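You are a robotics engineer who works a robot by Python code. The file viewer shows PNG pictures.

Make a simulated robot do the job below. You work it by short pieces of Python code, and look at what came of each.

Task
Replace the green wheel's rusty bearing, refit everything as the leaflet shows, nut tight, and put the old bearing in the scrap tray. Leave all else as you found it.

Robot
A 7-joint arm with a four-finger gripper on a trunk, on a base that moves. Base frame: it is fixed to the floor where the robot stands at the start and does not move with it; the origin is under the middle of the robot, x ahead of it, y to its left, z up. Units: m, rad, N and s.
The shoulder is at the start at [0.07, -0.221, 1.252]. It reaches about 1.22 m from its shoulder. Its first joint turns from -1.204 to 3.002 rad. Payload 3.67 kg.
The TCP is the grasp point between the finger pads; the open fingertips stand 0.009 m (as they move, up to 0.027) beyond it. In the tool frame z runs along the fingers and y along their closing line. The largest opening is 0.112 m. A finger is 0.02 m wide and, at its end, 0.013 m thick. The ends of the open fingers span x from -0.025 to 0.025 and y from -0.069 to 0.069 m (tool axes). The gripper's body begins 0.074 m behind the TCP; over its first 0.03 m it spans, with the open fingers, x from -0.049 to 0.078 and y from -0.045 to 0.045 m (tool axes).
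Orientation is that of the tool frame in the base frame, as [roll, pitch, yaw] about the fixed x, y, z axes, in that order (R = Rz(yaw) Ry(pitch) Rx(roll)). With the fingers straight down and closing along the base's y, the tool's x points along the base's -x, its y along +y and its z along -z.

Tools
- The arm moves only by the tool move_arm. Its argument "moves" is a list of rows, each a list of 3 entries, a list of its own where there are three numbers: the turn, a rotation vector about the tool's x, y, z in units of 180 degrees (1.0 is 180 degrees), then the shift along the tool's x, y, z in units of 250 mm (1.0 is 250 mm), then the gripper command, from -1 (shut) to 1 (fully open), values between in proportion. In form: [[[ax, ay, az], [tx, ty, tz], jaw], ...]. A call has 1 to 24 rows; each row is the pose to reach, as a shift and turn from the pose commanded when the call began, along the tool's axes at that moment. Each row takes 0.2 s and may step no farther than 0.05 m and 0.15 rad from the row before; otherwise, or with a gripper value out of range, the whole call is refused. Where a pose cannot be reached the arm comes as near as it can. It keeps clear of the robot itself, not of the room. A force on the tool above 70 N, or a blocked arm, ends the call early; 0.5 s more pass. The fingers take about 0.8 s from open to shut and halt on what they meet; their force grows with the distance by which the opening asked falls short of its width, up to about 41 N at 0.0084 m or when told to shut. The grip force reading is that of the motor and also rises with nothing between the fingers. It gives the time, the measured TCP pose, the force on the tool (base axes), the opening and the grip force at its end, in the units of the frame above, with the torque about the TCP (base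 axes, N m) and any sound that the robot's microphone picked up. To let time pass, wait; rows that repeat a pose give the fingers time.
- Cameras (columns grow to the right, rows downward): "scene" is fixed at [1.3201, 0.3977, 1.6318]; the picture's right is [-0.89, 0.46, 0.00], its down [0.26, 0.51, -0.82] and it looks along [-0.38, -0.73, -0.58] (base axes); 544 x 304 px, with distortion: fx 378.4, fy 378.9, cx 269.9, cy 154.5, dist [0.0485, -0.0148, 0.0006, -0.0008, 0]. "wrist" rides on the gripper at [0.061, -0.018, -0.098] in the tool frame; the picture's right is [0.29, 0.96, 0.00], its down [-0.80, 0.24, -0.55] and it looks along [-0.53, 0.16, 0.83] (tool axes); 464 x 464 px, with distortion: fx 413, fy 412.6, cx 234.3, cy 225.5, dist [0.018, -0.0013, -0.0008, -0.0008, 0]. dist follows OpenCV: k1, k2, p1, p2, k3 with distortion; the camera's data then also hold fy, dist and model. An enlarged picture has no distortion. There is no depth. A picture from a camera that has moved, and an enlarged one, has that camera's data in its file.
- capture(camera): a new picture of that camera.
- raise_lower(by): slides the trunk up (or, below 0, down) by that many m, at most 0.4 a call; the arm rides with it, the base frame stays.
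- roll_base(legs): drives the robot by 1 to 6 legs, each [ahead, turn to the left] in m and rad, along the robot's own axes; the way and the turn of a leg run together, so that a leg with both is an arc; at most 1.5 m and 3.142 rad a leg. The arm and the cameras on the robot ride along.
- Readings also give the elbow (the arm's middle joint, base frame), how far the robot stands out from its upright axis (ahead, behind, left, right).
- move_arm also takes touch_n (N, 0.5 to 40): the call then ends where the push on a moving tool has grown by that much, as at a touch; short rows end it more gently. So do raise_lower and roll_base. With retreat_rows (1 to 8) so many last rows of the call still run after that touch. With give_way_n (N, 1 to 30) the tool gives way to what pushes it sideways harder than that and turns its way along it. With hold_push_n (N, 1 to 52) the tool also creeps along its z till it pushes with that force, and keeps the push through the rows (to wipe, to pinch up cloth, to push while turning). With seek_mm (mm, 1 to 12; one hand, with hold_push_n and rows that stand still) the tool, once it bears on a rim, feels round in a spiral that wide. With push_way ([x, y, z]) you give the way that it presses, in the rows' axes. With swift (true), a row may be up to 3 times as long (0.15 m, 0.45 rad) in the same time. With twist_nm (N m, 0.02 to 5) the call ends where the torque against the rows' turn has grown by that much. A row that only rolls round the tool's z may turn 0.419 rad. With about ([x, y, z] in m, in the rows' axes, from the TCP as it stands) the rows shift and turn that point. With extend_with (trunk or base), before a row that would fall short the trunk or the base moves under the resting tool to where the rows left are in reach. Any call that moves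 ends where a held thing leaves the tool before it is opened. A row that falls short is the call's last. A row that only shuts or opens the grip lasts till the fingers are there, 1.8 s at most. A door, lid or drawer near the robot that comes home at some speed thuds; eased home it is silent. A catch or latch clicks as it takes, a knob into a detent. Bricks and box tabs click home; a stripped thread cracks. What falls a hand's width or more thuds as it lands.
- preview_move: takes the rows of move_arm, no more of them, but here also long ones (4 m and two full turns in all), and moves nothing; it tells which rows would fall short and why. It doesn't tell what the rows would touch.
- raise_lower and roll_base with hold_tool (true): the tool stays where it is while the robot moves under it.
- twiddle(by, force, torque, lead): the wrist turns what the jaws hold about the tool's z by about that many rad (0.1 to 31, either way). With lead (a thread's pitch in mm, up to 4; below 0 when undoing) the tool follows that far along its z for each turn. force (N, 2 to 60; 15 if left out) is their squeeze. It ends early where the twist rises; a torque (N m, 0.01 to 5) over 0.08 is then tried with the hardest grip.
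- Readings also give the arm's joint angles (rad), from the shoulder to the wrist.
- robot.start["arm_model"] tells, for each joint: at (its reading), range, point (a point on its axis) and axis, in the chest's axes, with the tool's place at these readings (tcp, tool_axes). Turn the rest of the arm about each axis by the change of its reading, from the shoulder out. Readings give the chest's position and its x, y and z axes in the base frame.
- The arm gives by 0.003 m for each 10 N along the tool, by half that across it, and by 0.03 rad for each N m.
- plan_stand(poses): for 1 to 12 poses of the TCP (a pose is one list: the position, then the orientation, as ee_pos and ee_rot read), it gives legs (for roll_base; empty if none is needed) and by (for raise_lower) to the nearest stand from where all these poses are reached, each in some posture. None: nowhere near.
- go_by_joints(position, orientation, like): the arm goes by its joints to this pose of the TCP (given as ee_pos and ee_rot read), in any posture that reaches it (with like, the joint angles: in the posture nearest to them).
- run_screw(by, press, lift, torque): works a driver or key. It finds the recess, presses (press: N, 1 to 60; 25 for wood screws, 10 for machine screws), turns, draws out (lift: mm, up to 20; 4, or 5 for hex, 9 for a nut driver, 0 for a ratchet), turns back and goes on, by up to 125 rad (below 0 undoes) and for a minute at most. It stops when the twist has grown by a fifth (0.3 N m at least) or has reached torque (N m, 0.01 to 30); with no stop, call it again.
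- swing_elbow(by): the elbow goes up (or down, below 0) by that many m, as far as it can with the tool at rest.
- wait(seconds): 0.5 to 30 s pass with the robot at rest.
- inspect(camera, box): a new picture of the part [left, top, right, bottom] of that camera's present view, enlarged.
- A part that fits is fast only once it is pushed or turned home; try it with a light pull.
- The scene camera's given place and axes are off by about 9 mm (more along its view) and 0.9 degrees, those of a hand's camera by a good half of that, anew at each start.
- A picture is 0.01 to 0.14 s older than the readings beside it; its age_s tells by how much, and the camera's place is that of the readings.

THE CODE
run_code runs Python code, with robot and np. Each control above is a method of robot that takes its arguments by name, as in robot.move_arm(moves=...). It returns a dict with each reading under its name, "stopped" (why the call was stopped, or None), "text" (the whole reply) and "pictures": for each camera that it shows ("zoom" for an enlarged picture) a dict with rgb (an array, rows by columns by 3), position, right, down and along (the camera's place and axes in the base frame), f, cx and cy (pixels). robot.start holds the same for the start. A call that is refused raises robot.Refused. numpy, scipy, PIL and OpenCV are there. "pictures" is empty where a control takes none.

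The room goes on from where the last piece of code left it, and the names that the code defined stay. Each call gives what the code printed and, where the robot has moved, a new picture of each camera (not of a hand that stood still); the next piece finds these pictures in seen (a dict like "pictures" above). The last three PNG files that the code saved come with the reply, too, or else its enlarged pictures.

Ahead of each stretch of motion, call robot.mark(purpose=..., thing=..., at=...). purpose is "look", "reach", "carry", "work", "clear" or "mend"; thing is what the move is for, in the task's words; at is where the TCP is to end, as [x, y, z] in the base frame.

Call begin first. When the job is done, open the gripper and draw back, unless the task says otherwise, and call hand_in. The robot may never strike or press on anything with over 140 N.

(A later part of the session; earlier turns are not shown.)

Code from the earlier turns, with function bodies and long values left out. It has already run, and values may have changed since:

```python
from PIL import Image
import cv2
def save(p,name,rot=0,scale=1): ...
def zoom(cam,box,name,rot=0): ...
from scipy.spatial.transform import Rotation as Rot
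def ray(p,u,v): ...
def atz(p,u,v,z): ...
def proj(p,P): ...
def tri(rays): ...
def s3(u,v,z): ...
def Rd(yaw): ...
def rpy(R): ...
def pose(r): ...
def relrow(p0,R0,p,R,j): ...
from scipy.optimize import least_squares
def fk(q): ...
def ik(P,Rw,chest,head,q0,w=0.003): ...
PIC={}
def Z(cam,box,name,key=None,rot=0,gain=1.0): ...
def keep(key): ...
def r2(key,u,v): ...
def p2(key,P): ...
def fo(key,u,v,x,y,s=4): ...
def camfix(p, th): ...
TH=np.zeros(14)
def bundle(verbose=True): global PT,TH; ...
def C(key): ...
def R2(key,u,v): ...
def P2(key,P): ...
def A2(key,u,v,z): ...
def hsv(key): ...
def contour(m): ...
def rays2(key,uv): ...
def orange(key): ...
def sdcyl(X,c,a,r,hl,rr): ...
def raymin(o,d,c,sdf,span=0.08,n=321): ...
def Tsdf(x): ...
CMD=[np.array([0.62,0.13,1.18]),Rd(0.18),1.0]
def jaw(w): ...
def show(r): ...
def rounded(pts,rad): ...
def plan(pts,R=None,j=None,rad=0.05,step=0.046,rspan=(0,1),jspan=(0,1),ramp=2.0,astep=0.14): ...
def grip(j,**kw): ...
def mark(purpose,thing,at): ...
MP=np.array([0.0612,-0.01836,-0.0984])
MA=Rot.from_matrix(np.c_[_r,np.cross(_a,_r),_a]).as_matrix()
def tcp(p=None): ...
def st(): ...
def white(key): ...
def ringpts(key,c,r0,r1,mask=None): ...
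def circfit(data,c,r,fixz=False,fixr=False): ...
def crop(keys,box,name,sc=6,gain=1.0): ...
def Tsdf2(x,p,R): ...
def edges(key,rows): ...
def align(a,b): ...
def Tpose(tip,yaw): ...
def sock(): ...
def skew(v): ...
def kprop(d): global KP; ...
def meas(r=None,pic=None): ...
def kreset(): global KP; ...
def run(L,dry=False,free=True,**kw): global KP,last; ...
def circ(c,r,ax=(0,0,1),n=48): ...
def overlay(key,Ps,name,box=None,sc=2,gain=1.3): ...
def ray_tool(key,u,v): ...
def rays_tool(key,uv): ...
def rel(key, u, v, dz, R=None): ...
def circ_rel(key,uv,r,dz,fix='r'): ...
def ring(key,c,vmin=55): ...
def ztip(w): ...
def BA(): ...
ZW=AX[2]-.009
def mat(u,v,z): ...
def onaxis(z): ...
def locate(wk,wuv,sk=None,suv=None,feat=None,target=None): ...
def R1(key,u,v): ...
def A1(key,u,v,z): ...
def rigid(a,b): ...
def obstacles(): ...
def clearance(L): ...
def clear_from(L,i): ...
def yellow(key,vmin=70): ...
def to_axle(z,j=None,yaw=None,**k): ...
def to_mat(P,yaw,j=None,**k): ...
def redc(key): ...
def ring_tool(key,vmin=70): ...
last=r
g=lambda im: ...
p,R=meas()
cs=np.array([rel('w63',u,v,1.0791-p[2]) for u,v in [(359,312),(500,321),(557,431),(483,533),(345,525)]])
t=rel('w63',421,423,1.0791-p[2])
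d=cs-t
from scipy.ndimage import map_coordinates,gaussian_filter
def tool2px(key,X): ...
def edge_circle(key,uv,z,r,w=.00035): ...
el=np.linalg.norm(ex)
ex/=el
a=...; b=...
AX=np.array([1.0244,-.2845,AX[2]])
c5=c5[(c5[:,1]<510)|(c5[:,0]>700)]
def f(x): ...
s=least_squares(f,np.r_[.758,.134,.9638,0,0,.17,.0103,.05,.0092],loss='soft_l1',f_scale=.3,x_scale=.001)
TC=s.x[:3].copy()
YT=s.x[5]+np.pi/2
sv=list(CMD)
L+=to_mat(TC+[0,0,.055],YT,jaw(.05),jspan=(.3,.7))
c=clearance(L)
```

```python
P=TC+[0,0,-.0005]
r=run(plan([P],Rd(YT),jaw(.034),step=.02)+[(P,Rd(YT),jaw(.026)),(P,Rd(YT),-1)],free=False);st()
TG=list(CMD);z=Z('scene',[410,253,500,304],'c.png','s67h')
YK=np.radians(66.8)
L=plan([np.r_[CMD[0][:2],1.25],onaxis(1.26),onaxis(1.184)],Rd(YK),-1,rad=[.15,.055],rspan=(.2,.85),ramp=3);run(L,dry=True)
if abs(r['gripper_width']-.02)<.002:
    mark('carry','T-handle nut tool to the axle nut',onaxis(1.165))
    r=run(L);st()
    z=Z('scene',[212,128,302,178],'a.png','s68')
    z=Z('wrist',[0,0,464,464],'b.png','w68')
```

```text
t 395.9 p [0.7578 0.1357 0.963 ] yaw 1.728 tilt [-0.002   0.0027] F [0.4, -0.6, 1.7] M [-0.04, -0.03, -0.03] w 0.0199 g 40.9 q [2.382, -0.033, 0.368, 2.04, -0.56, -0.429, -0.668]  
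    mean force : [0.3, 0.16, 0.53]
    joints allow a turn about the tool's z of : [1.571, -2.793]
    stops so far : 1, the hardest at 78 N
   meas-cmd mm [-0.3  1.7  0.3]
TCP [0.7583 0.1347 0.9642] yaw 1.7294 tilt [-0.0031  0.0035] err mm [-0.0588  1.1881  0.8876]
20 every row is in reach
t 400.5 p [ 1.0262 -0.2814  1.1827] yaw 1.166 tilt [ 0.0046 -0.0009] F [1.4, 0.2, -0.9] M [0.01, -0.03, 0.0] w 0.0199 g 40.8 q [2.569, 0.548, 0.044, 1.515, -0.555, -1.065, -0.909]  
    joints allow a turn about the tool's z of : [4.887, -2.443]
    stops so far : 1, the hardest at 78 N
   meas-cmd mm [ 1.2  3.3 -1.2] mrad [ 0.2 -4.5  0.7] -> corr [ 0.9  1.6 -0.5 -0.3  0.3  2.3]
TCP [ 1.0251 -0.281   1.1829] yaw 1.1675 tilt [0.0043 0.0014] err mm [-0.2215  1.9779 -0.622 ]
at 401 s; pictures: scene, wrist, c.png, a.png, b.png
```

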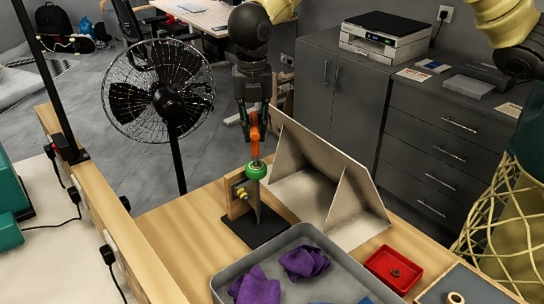

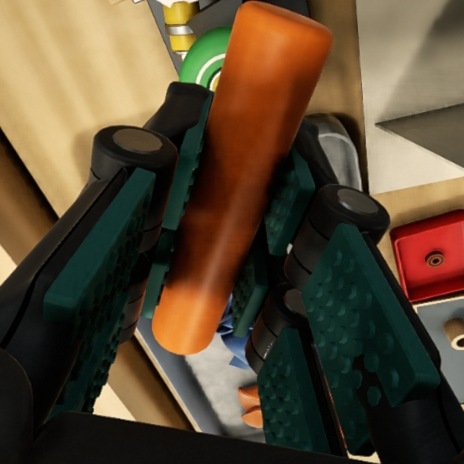

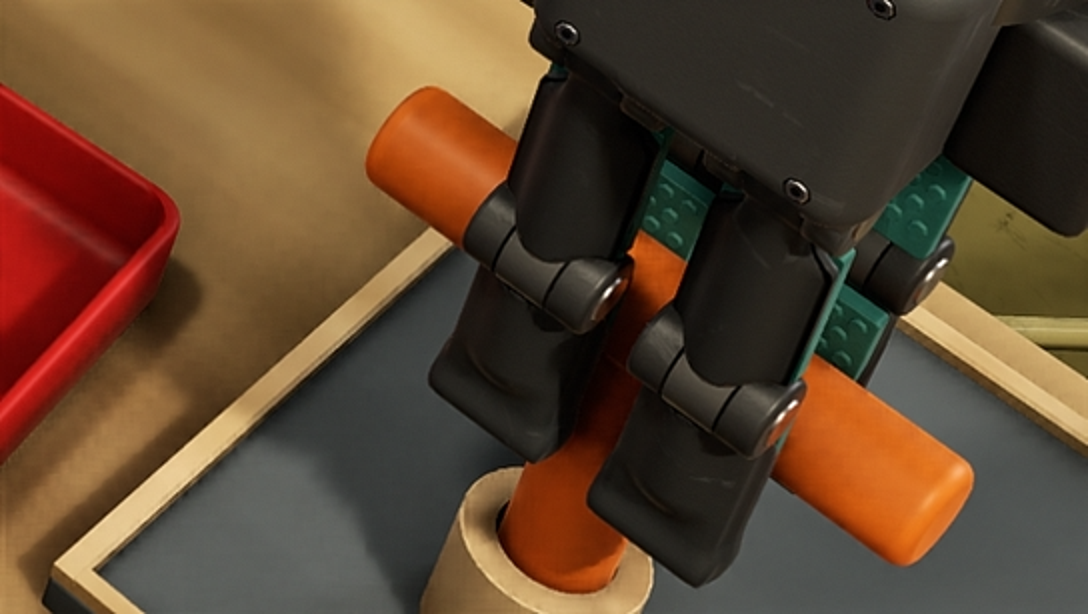

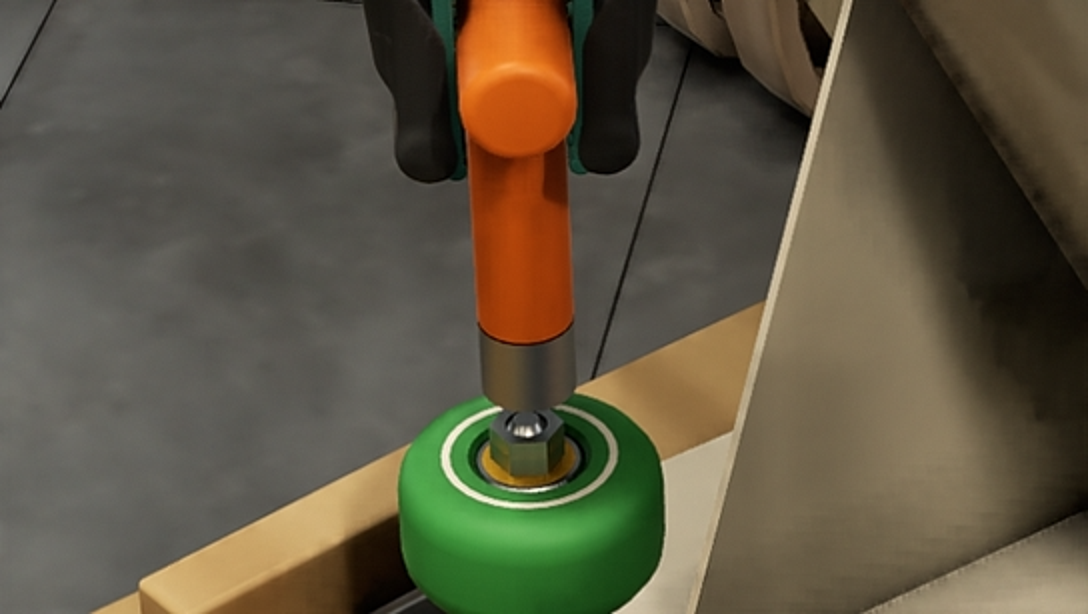

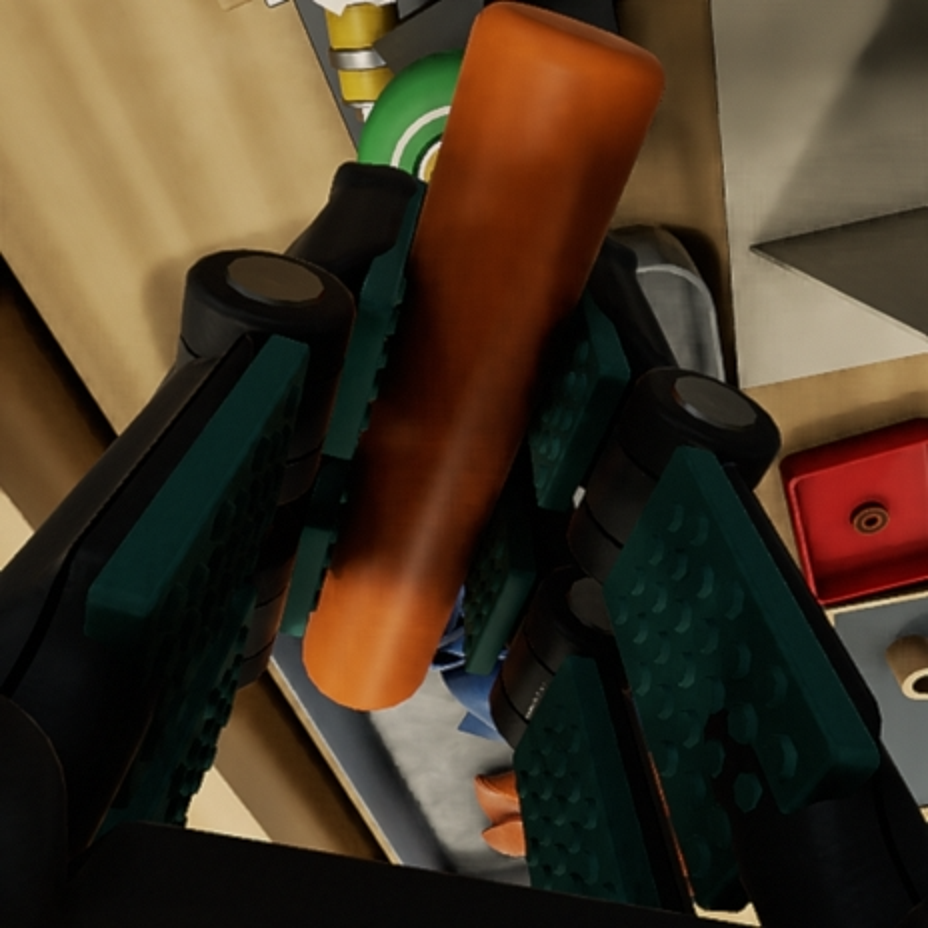

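```python
z=Z('wrist',[165,15,245,95],'a.png','w68b')
def barfit(key):
    c=contour((hsv(key)[...,0]<17)&(hsv(key)[...,1]>150)&(hsv(key)[...,2]>45))[::4];c=c[(c[:,1]<200)|(c[:,1]>640)]
    o,d=rays_tool(key,c)
    def f(x): return raymin(o,d,np.zeros(3),lambda X:sdcyl(X,x[:3],Rot.from_euler('yz',x[3:5]).as_matrix()[:,0],.01,.05,.003))*1000
    s=least_squares(f,np.zeros(5),loss='cauchy',f_scale=.2,x_scale=.001);print(key,s.x*1000,np.median(np.abs(s.fun)));return s.x
b0=barfit('w4');b1=barfit('w68')
p,R=meas()
uv=ring('w68b',[AX[0],AX[1],ZW],150);x,e_=circ_rel('w68b',uv,.0169,ZW-p[2],fix='z');print(x,'TCP by ring',AX[:2]-x[:2],p)
e8=edges('s68',range(170,320,6));mid=(e8[::2]+e8[1::2])/2
X=[]
for u,v in mid:
    o,d=R2('s68',u,v);o=R.T@(o-p);d=R.T@d;X.append(o+d*(b1[0]-o[0])/d[0])
X=np.array(X);k=np.polyfit(X[:,2],X[:,1],1);print('stem y',k,np.polyval(k,.093))
o,d=R2('s68',529.5,412-28);o=R.T@(o-p);d=R.T@d;print(o+d*(.003-o[0])/d[0])
```

```text
w4 [ 0.966  -0.3955 -3.7695 45.5783 -4.7687] 0.136810453271209
w68 [ 2.9951 -0.5079 -4.1344 60.6013 -3.035 ] 0.1587035958057377
[-0.0013 -0.002   0.0171] TCP by ring [ 1.0257 -0.2825] [ 1.0256 -0.2812  1.1828]
stem y [0.0136 0.0001] 0.0013295650848584055
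[0.003  0.0014 0.0935]
at 401 s; pictures: a.png
```

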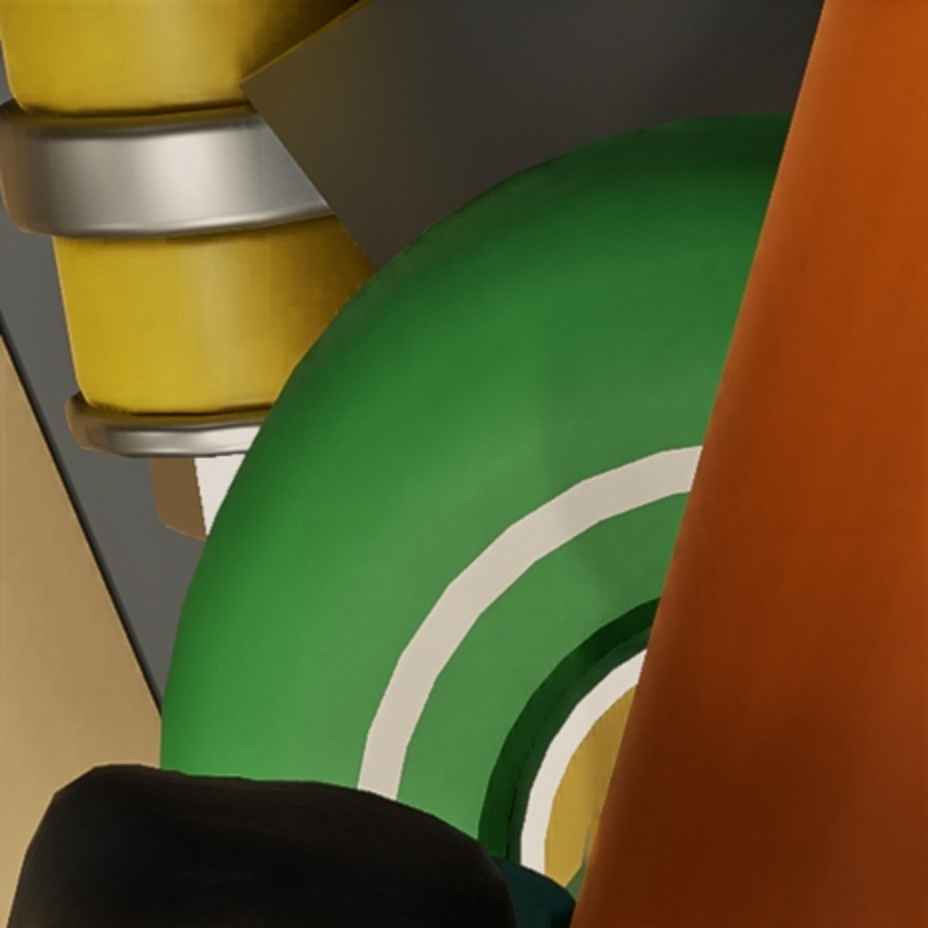

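```python
SOCK=np.array([.0027,.0013,.0932]);SD=np.array([0,.0136,1]);SD/=np.linalg.norm(SD)
OFF=np.array([0,-.0003,0])
mark('work','axle nut, seat the T-tool',Tpose(AX+[0,0,-.009],YK)[0])
L=[(*Tpose(AX+OFF+[0,0,dz],YK),-1) for dz in [.007,.004,.002,.0005,-.0005,-.0015,-.003,-.0045,-.006,-.0075,-.0085]]
r=run(L,touch_n=6);sock()
z=Z('scene',[212,128,302,178],'c.png','s69')
```

```text
t 403.0 p [ 1.0258 -0.284   1.1648] yaw 1.157 tilt [0.0129 0.0031] F [0.7, 2.8, -1.7] M [0.21, -0.05, -0.03] w 0.0199 g 40.8 q [2.557, 0.552, 0.037, 1.532, -0.56, -1.023, -0.899]  
    joints allow a turn about the tool's z of : [4.887, -2.443]
    stops so far : 1, the hardest at 78 N
   meas-cmd mm [-0.6 -1.5  0.1]
socket-axle mm [-1.482  -0.8209 -8.1115] by ee [ 0.3272 -1.1631 -8.7835] stem [0.0002 0.0081]
at 403 s; pictures: scene, wrist, c.png
```

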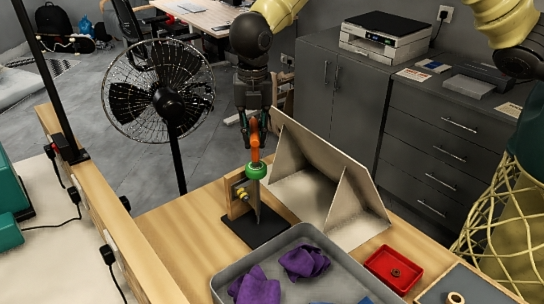

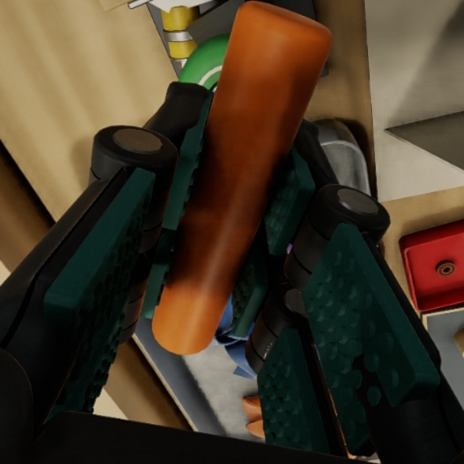

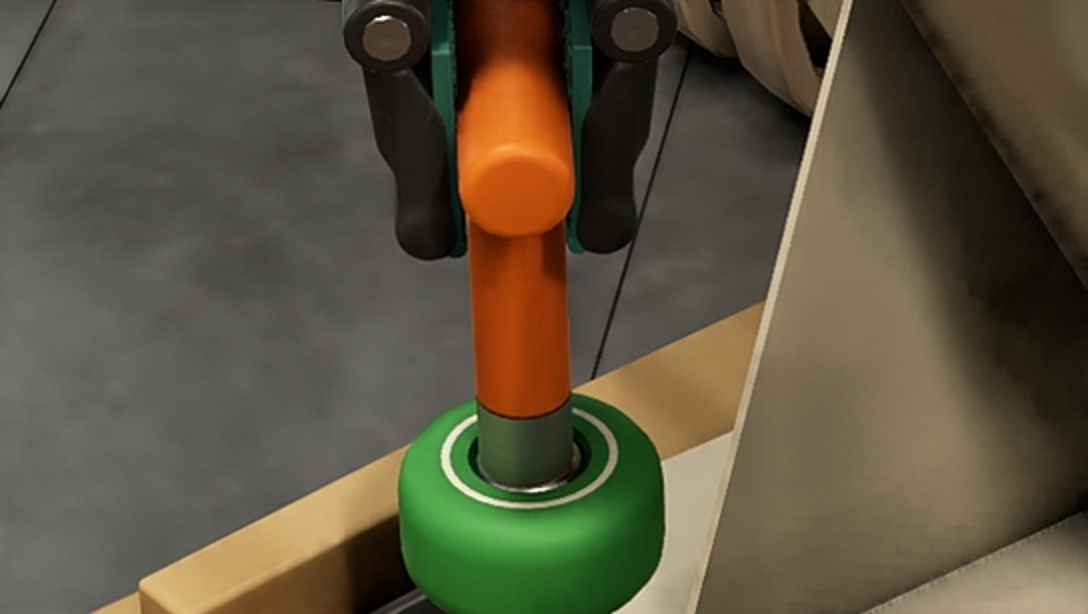

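```python
OFF=np.array([0.0001,.0006,0])
z=Z('scene',[190,125,324,255],'c.png','s70a')
mark('work','axle nut, tighten with the T-tool',Tpose(AX+[0,0,-.009],YK)[0])
L=[(*Tpose(AX+OFF+[0,0,-.009],YK-a),-1) for a in [.03,.06]+list(np.arange(.08,.42,.02))]
r=run(L,twist_nm=.7,free=False);sock();print(YK-np.arctan2(-CMD[1][1,0],-CMD[1][0,0]));print(r['text'])
z=Z('scene',[190,125,324,255],'c.png','s70')
def diff(k1,k2,name,box,sc=4):
    a=PIC[k1]['rgb'][box[1]//2:box[3]//2,box[0]//2:box[2]//2];b=PIC[k2]['rgb'][box[1]//2:box[3]//2,box[0]//2:box[2]//2]
    Image.fromarray(cv2.resize(np.dstack([g(a),g(b),g(b)]),None,fx=sc,fy=sc,interpolation=cv2.INTER_CUBIC)).save(name)
diff('s70a','s70','c.png',[340,140,740,610])
```

```text
t 405.3 p [ 1.0261 -0.2841  1.1634] yaw 1.001 tilt [ 0.0122 -0.0043] F [0.5, 0.9, -1.3] M [0.06, -0.08, 0.1] w 0.0199 g 40.8 q [2.553, 0.517, 0.002, 1.531, -0.515, -1.009, -0.768] STOP stopped in row 10: the torque grew by the amount asked; the commanded pose is now the measured one
    joints allow a turn about the tool's z of : [4.887, -2.618]
    stops so far : 1, the hardest at 78 N
    stopped in row 10 : the torque grew by the amount asked; the commanded pose is now the measured one
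   meas-cmd mm [-0.2 -1.5 -0.3]
socket-axle mm [-0.4066  0.2362 -8.5084] by ee [  0.2872  -1.5693 -10.173 ] stem [-0.001  0.002]
0.16600000000000015
time_s: 405.3
ee_pos: [1.0261, -0.2841, 1.1634]
ee_rot: [-3.129, 0.003, -2.141]
contact_force: [0.5, 0.9, -1.3]
moment: [0.06, -0.08, 0.1]
gripper_width: 0.0199
grip_force: 40.8
joint angles: [2.553, 0.517, 0.002, 1.531, -0.515, -1.009, -0.768]
elbow: [0.6033, -0.3584, 1.6097]
joints allow a turn about the tool's z of: [4.887, -2.618]
trunk travel left (down, up): [-0.702, 0.138]
robot x, y, heading: [0.1424, 0.0165, 0.245]
stands out: [0.829, 0.28, 0.3, 0.586]
chest position: [0.147, 0.0179, 1.2546]
chest axes: [[0.9694, 0.2454, -0.0003], [-0.2454, 0.9694, 0.0008], [0.0005, -0.0007, 1.0]]
stops so far: 1, the hardest at 78 N
stopped in row 10: the torque grew by the amount asked; the commanded pose is now the measured one
at 405 s; pictures: scene, wrist, c.png
```

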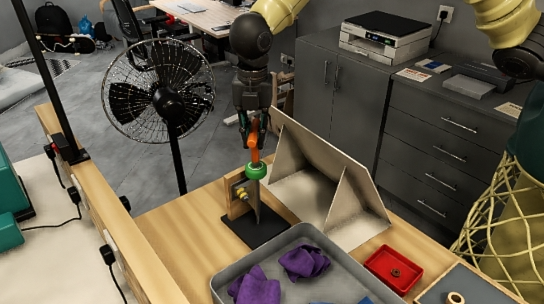

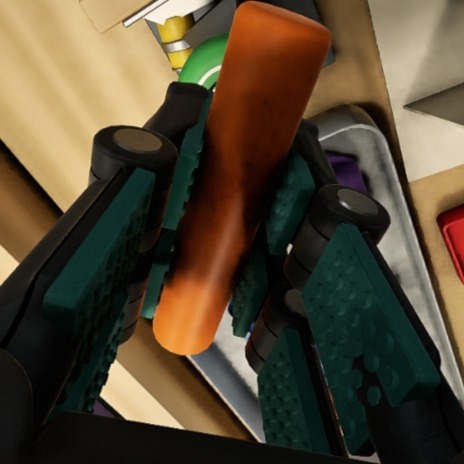

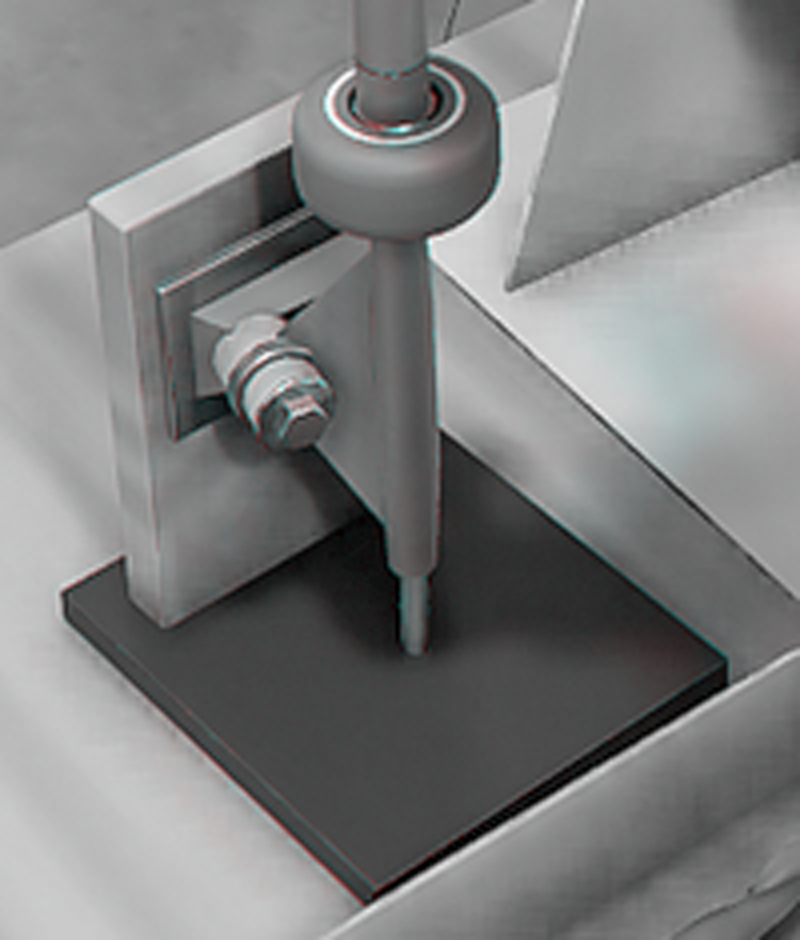

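```python
z=Z('scene',[212,128,302,178],'a.png','s71')
def shift(k1,k2,box):
    a,b=[PIC[k]['rgb'].mean(2).astype(np.float32)[box[1]//2:box[3]//2,box[0]//2:box[2]//2] for k in (k1,k2)]
    M=np.eye(2,3,dtype=np.float32);cc,M=cv2.findTransformECC(a,b,M,cv2.MOTION_TRANSLATION,(3,200,1e-7),None,3);return np.round(M[:,2]*2,2),round(cc,3)
for a,b in [('s4b','s6'),('s6','s9'),('s9','s58'),('s58','s66'),('s66','s71')]: print(a,b,shift(a,b,[120,560,190,612]))
```

```text
s4b s6 (array([-0.  , -0.05], dtype=float32), 1.0)
s6 s9 (array([-0.01,  0.  ], dtype=float32), 1.0)
s9 s58 (array([0.67, 0.79], dtype=float32), 0.907)
s58 s66 (array([2.37, 0.5 ], dtype=float32), 0.961)
s66 s71 (array([-0.81, -0.92], dtype=float32), 0.976)
at 405 s; pictures: a.png
```

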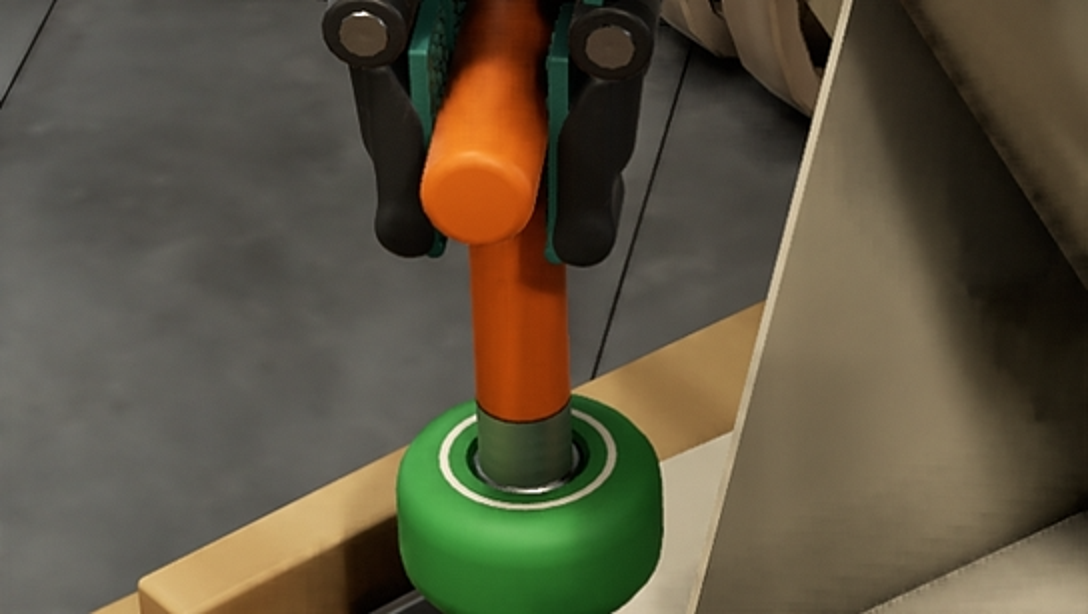

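```python
z=Z('scene',[410,253,500,304],'c.png','s72h')
kreset();CMD[2]=-1
im=PIC['s72h']['rgb'].astype(int);m=(im.sum(2)<400);m[:240]=0
n,lab=cv2.connectedComponents(m.astype(np.uint8));e=cv2.fitEllipse(contour(lab==lab[272,278]).astype(np.float32));print(e)
HUV=np.array(e[0]);HO=A2('s72h',*HUV,.8985);print(HO,TG[0]+TG[1]@SOCK)
mark('carry','T-handle nut tool back to its holder',TG[0])
R1_=Rot.from_euler('z',.04).as_matrix()@CMD[1]
L=[(CMD[0]+[0,0,z],R1_,-1) for z in (.001,.005,.011)];sv=list(CMD);CMD[:]=L[-1]
P,R=Tpose(HO+[0,0,.012],YT)
L+=plan([np.r_[CMD[0][:2],1.26],np.r_[P[:2],1.25],P],R,-1,rad=[.055,.15],rspan=(.1,.7),ramp=3);CMD[:]=sv
run(L,dry=True);clearance(L)
r=run(L);p,R=meas();print((p+R@SOCK-HO)*1000,(CMD[0]+CMD[1]@SOCK-HO)*1000)
z=Z('scene',[410,253,500,304],'b.png','s73h')
overlay('s73h',circ(p+R@SOCK,.0092,R@SD)+circ(p+R@(SOCK-.016*SD),.0092,R@SD),'b.png',[420,380,720,614],3)
z=Z('scene',[212,128,302,178],'a.png','s73')
crop(['s4b','s66','s73'],[440,370,610,520],'a.png',6,1.1)
```

```text
((556.612060546875, 543.6602783203125), (86.29969787597656, 131.88450622558594), 120.2085952758789)
[0.7589 0.1334 0.8985] [0.7575 0.1306 0.8701]
23 every row is in reach
clearance {'leaflet': 0.101, 'Tbar': -0.0, 'axle': 0.054, 'bin': 0.094}
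t 410.3 p [0.7606 0.1376 1.003 ] yaw 1.730 tilt [0.0096 0.0005] F [0.5, -0.5, -1.6] M [-0.01, 0.04, 0.02] w 0.0199 g 40.5 q [2.445, -0.007, 0.393, 2.047, -0.545, -0.489, -0.682]  
    joints allow a turn about the tool's z of : [1.396, -2.793]
    stops so far : 1, the hardest at 78 N
   meas-cmd mm [ 1.8  1.7 -0.3] mrad [-1.   4.4 -3.4] -> corr [ 1.6  1.4 -0.2 -0.7  1.2 -4. ]
[ 1.337   1.5779 11.6765] [ 1.5293  1.3269 11.8074]
at 410 s; pictures: scene, wrist, c.png, b.png, a.png
```

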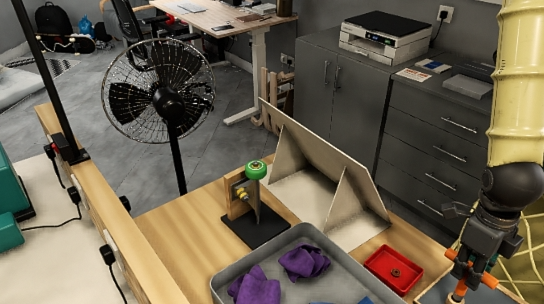

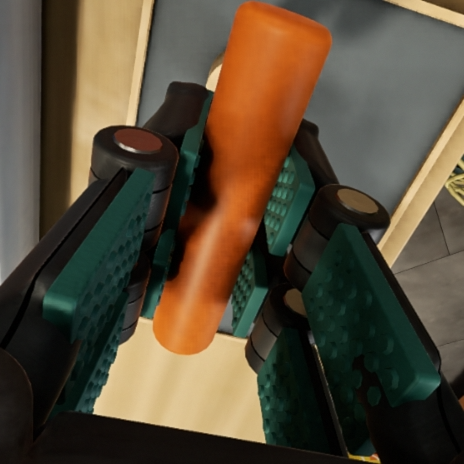

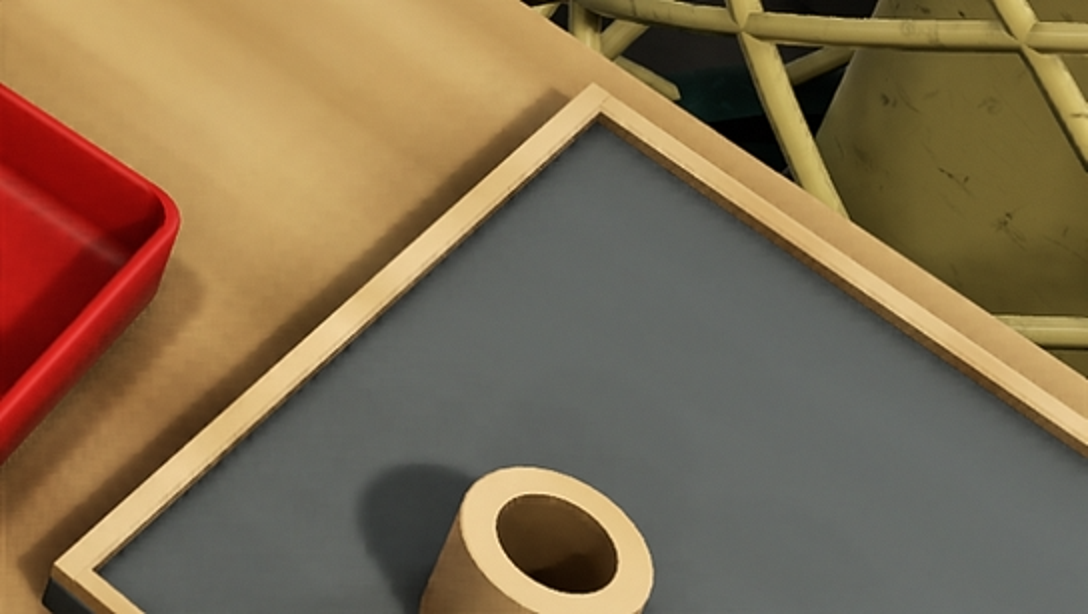

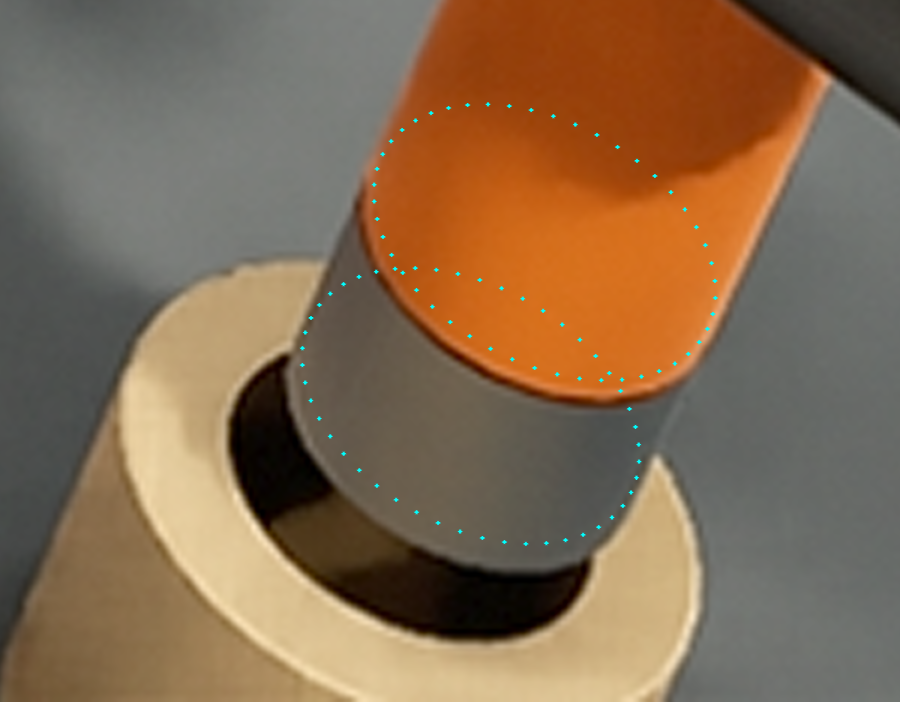

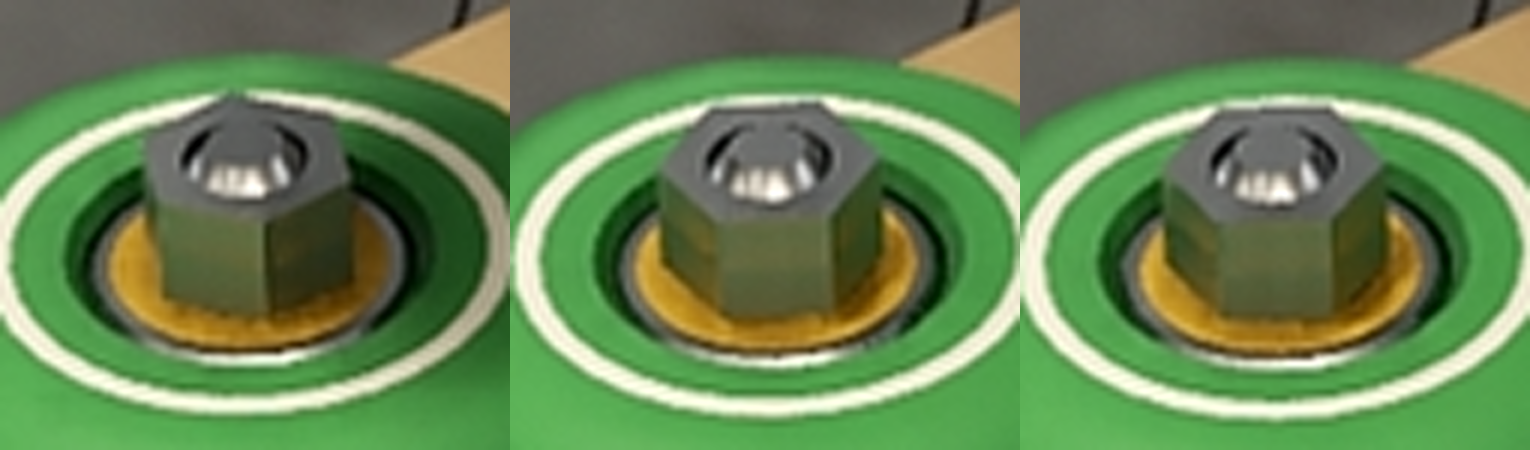

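```python
P=CMD[0]+[-.0018,-.0014,0];Rh=Tpose(HO,YT)[1]
r=run([(np.r_[P[:2],z],Rh,-1) for z in [1.001,.9985,.9965,.9952,.9945]],touch_n=4);p,R=meas();print((p+R@SOCK-HO)*1000,(CMD[0]+CMD[1]@SOCK-HO)*1000)
z=Z('scene',[410,253,500,304],'b.png','s74h')
overlay('s74h',circ(HO+[0,0,.001],.0092)+circ(HO+[0,0,.017],.0092),'b.png',[420,400,720,614],3)
```

```text
t 411.7 p [0.7579 0.1367 0.9935] yaw 1.730 tilt [0.0096 0.0005] F [-0.1, -0.2, -0.1] M [-0.01, -0.02, -0.01] w 0.0199 g 41.0 q [2.435, -0.019, 0.387, 2.051, -0.548, -0.469, -0.675]  
    joints allow a turn about the tool's z of : [1.396, -2.793]
    stops so far : 1, the hardest at 78 N
   meas-cmd mm [-0.5  1.2 -0.5] mrad [-1.7  4.4 -2.3] -> corr [-0.2  0.5 -0.2 -0.7  1.3 -0.8]
[-1.0243  1.0279  2.3423] [-0.4377  0.4052  2.6342]
at 412 s; pictures: scene, wrist, b.png
```

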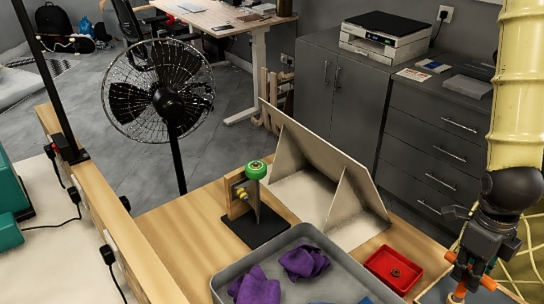

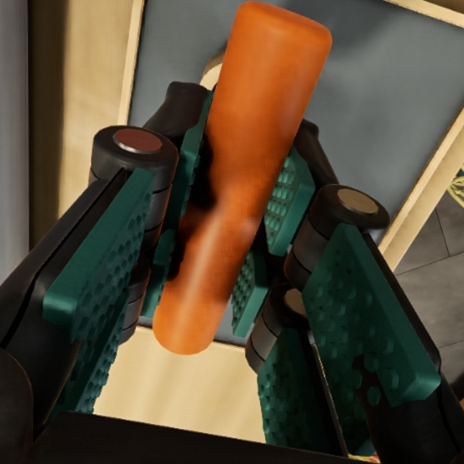

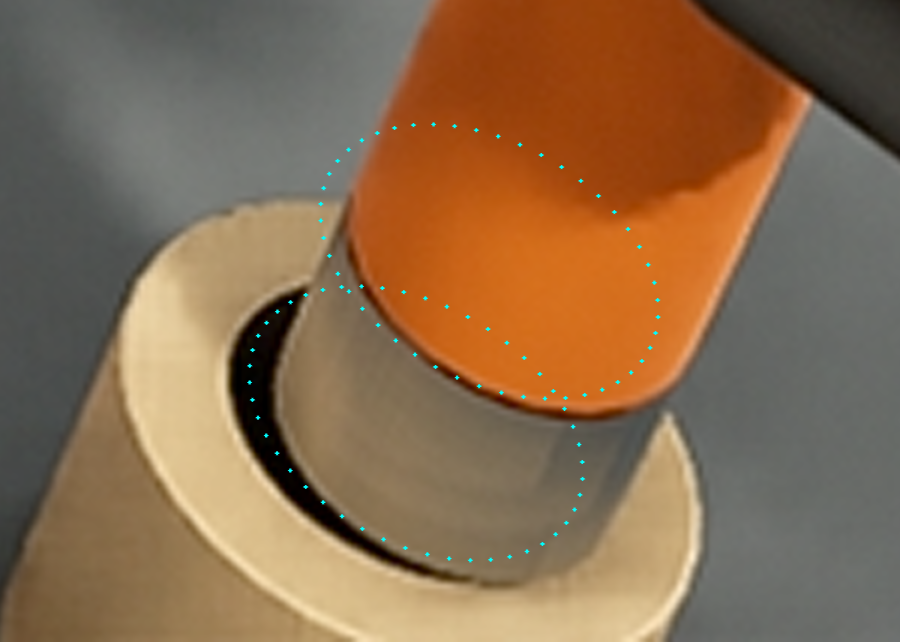

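```python
print(CMD[0], CMD[2])
z=Z('scene',[410,253,500,304],'b.png','s75h'); overlay('s75h',circ(HO+[0,0,.001],.0092)+circ(HO+[0,0,.017],.0092),'b.png',[420,400,720,614],3)
```

```text
[0.7582 0.1365 0.9943] -1
at 412 s; pictures: b.png
```

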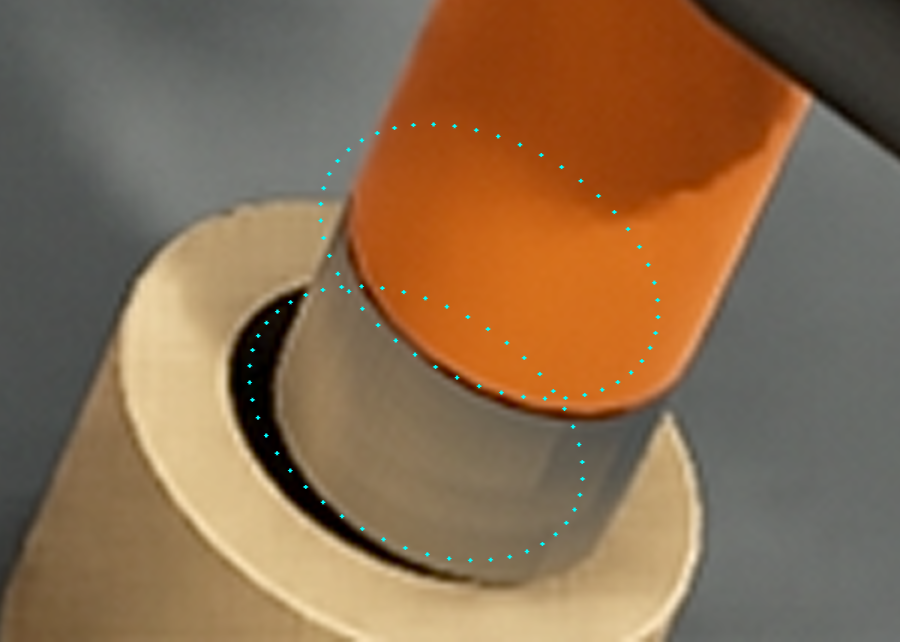

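```python
st(); print(meas()[0], last['contact_force'])
p1=CMD[0]+[0.0001,-0.0013,0.0004]
mark('carry','T-tool',[p1[0],p1[1],0.963])
r=run([(p1,CMD[1],-1)]*2)
st()
z=Z('scene',[410,253,500,304],'b.png','s76h'); overlay('s76h',circ(HO+[0,0,.001],.0092)+circ(HO+[0,0,.017],.0092),'b.png',[420,400,720,614],3)
```

```text
TCP [0.7579 0.1378 0.9946] yaw 1.7339 tilt [0.0085 0.0005] err mm [-0.3111  1.2395  0.2536]
[0.7579 0.1372 0.994 ] [-0.1, -0.2, -0.1]
t 412.2 p [0.7576 0.1341 0.9941] yaw 1.730 tilt [0.0096 0.0005] F [0.5, 0.1, -1.4] M [-0.01, -0.01, -0.02] w 0.0199 g 40.9 q [2.436, -0.017, 0.386, 2.056, -0.55, -0.468, -0.675]  
    joints allow a turn about the tool's z of : [1.571, -2.793]
    stops so far : 1, the hardest at 78 N
   meas-cmd mm [-1.3 -1.1 -0.3] mrad [-0.4  2.3 -1.9] -> corr [-0.4 -0.3 -0.1 -0.5  0.7  0.2]
TCP [0.7565 0.1342 0.9948] yaw 1.7332 tilt [0.0099 0.0015] err mm [-1.4349 -0.7049  0.1583]
at 412 s; pictures: scene, wrist, b.png
```

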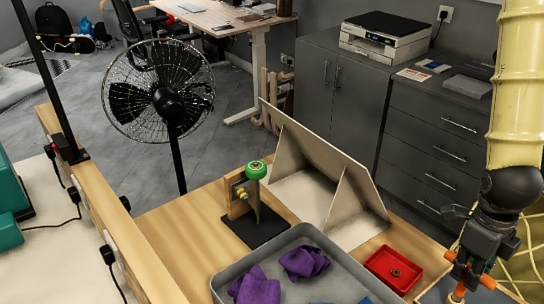

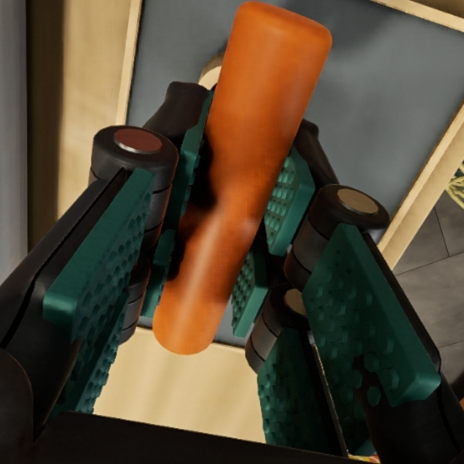

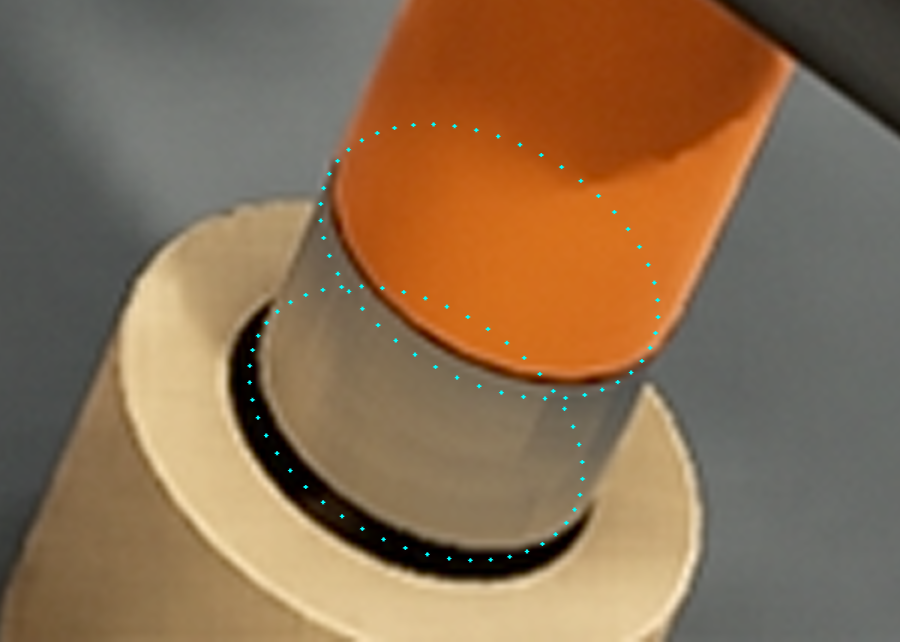

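```python
p1=CMD[0]+[0.0007,0.0,0.0]
mark('carry','T-tool',[p1[0],p1[1],0.963])
L=[(p1,CMD[1],-1)]+[(np.array([p1[0],p1[1],zz]),CMD[1],-1) for zz in [0.9925,0.989,0.984,0.979,0.974,0.969,0.965,0.9625,0.961]]
r=run(L,touch_n=5)
st()
z=Z('scene',[410,253,500,304],'b.png','s77h')
```

```text
t 414.5 p [0.7582 0.1348 0.9643] yaw 1.730 tilt [0.0116 0.0008] F [-1.2, 1.1, 3.3] M [0.07, 0.04, 0.0] w 0.0199 g 41.0 q [2.388, -0.047, 0.361, 2.047, -0.562, -0.41, -0.665]  
    joints allow a turn about the tool's z of : [1.571, -2.793]
    stops so far : 1, the hardest at 78 N
   meas-cmd mm [-1.3 -0.2  3. ]
TCP [0.7563 0.1347 0.9638] yaw 1.7326 tilt [0.0093 0.0022] err mm [-2.2531 -0.2202  2.7718]
at 415 s; pictures: scene, wrist, b.png
```

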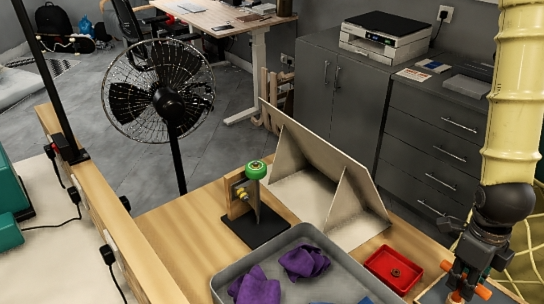

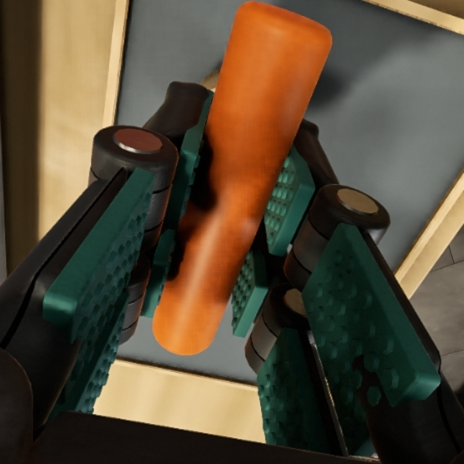

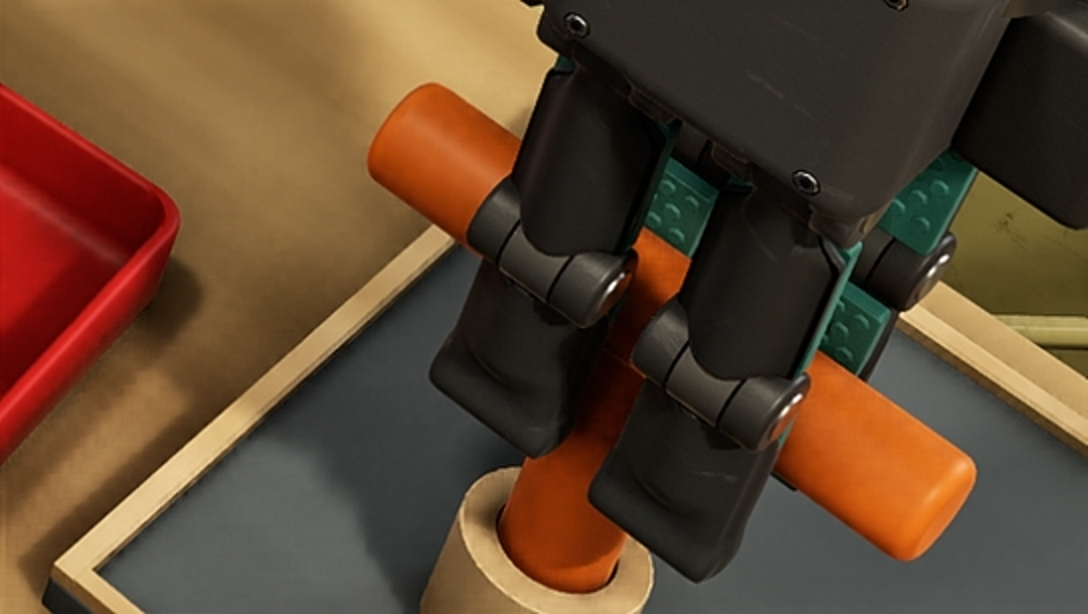

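```python
p=CMD[0].copy()
mark('clear','T-tool',[p[0]-0.03,p[1],1.16])
r=run([(p+[0,0,0.0015],CMD[1],jaw(.045))])
L=plan([p+[0,0,0.08],np.array([p[0]-0.03,p[1],1.16])],j=1,jspan=(0.2,0.9))
r=run(L)
z=Z('scene',[410,253,500,304],'a.png','s78h')
z=Z('scene',[212,128,302,178],'b.png','s78w')
z=Z('scene',[335,215,455,295],'c.png','s78t')
```

```text
t 415.3 p [0.7579 0.1344 0.964 ] yaw 1.731 tilt [ 0.015  -0.0016] F [-0.6, 0.7, 0.2] M [0.0, 0.03, -0.03] w 0.0446 g 0.1 q [2.393, -0.056, 0.358, 2.051, -0.562, -0.405, -0.66]  
    joints allow a turn about the tool's z of : [1.571, -2.793]
    stops so far : 1, the hardest at 78 N
   meas-cmd mm [-1.1 -0.4  0.6] mrad [-2. -4. -2.] -> corr [-0.3 -0.1  0.1 -0.1 -0.1  0.1]
t 417.2 p [0.7297 0.1347 1.1613] yaw 1.733 tilt [0.0147 0.0004] F [-0.2, 0.4, 0.3] M [0.0, -0.01, 0.0] w 0.112 g 0.1 q [2.697, 0.106, 0.503, 2.082, -0.457, -0.747, -0.717]  
    joints allow a turn about the tool's z of : [1.745, -2.793]
    stops so far : 1, the hardest at 78 N
   meas-cmd mm [1.2 0.4 1.2] mrad [-1.2 -3.2 -0.6] -> corr [ 0.3  0.1  0.3 -0.3  0.6 -0.4]
at 417 s; pictures: scene, wrist, a.png, b.png, c.png
```

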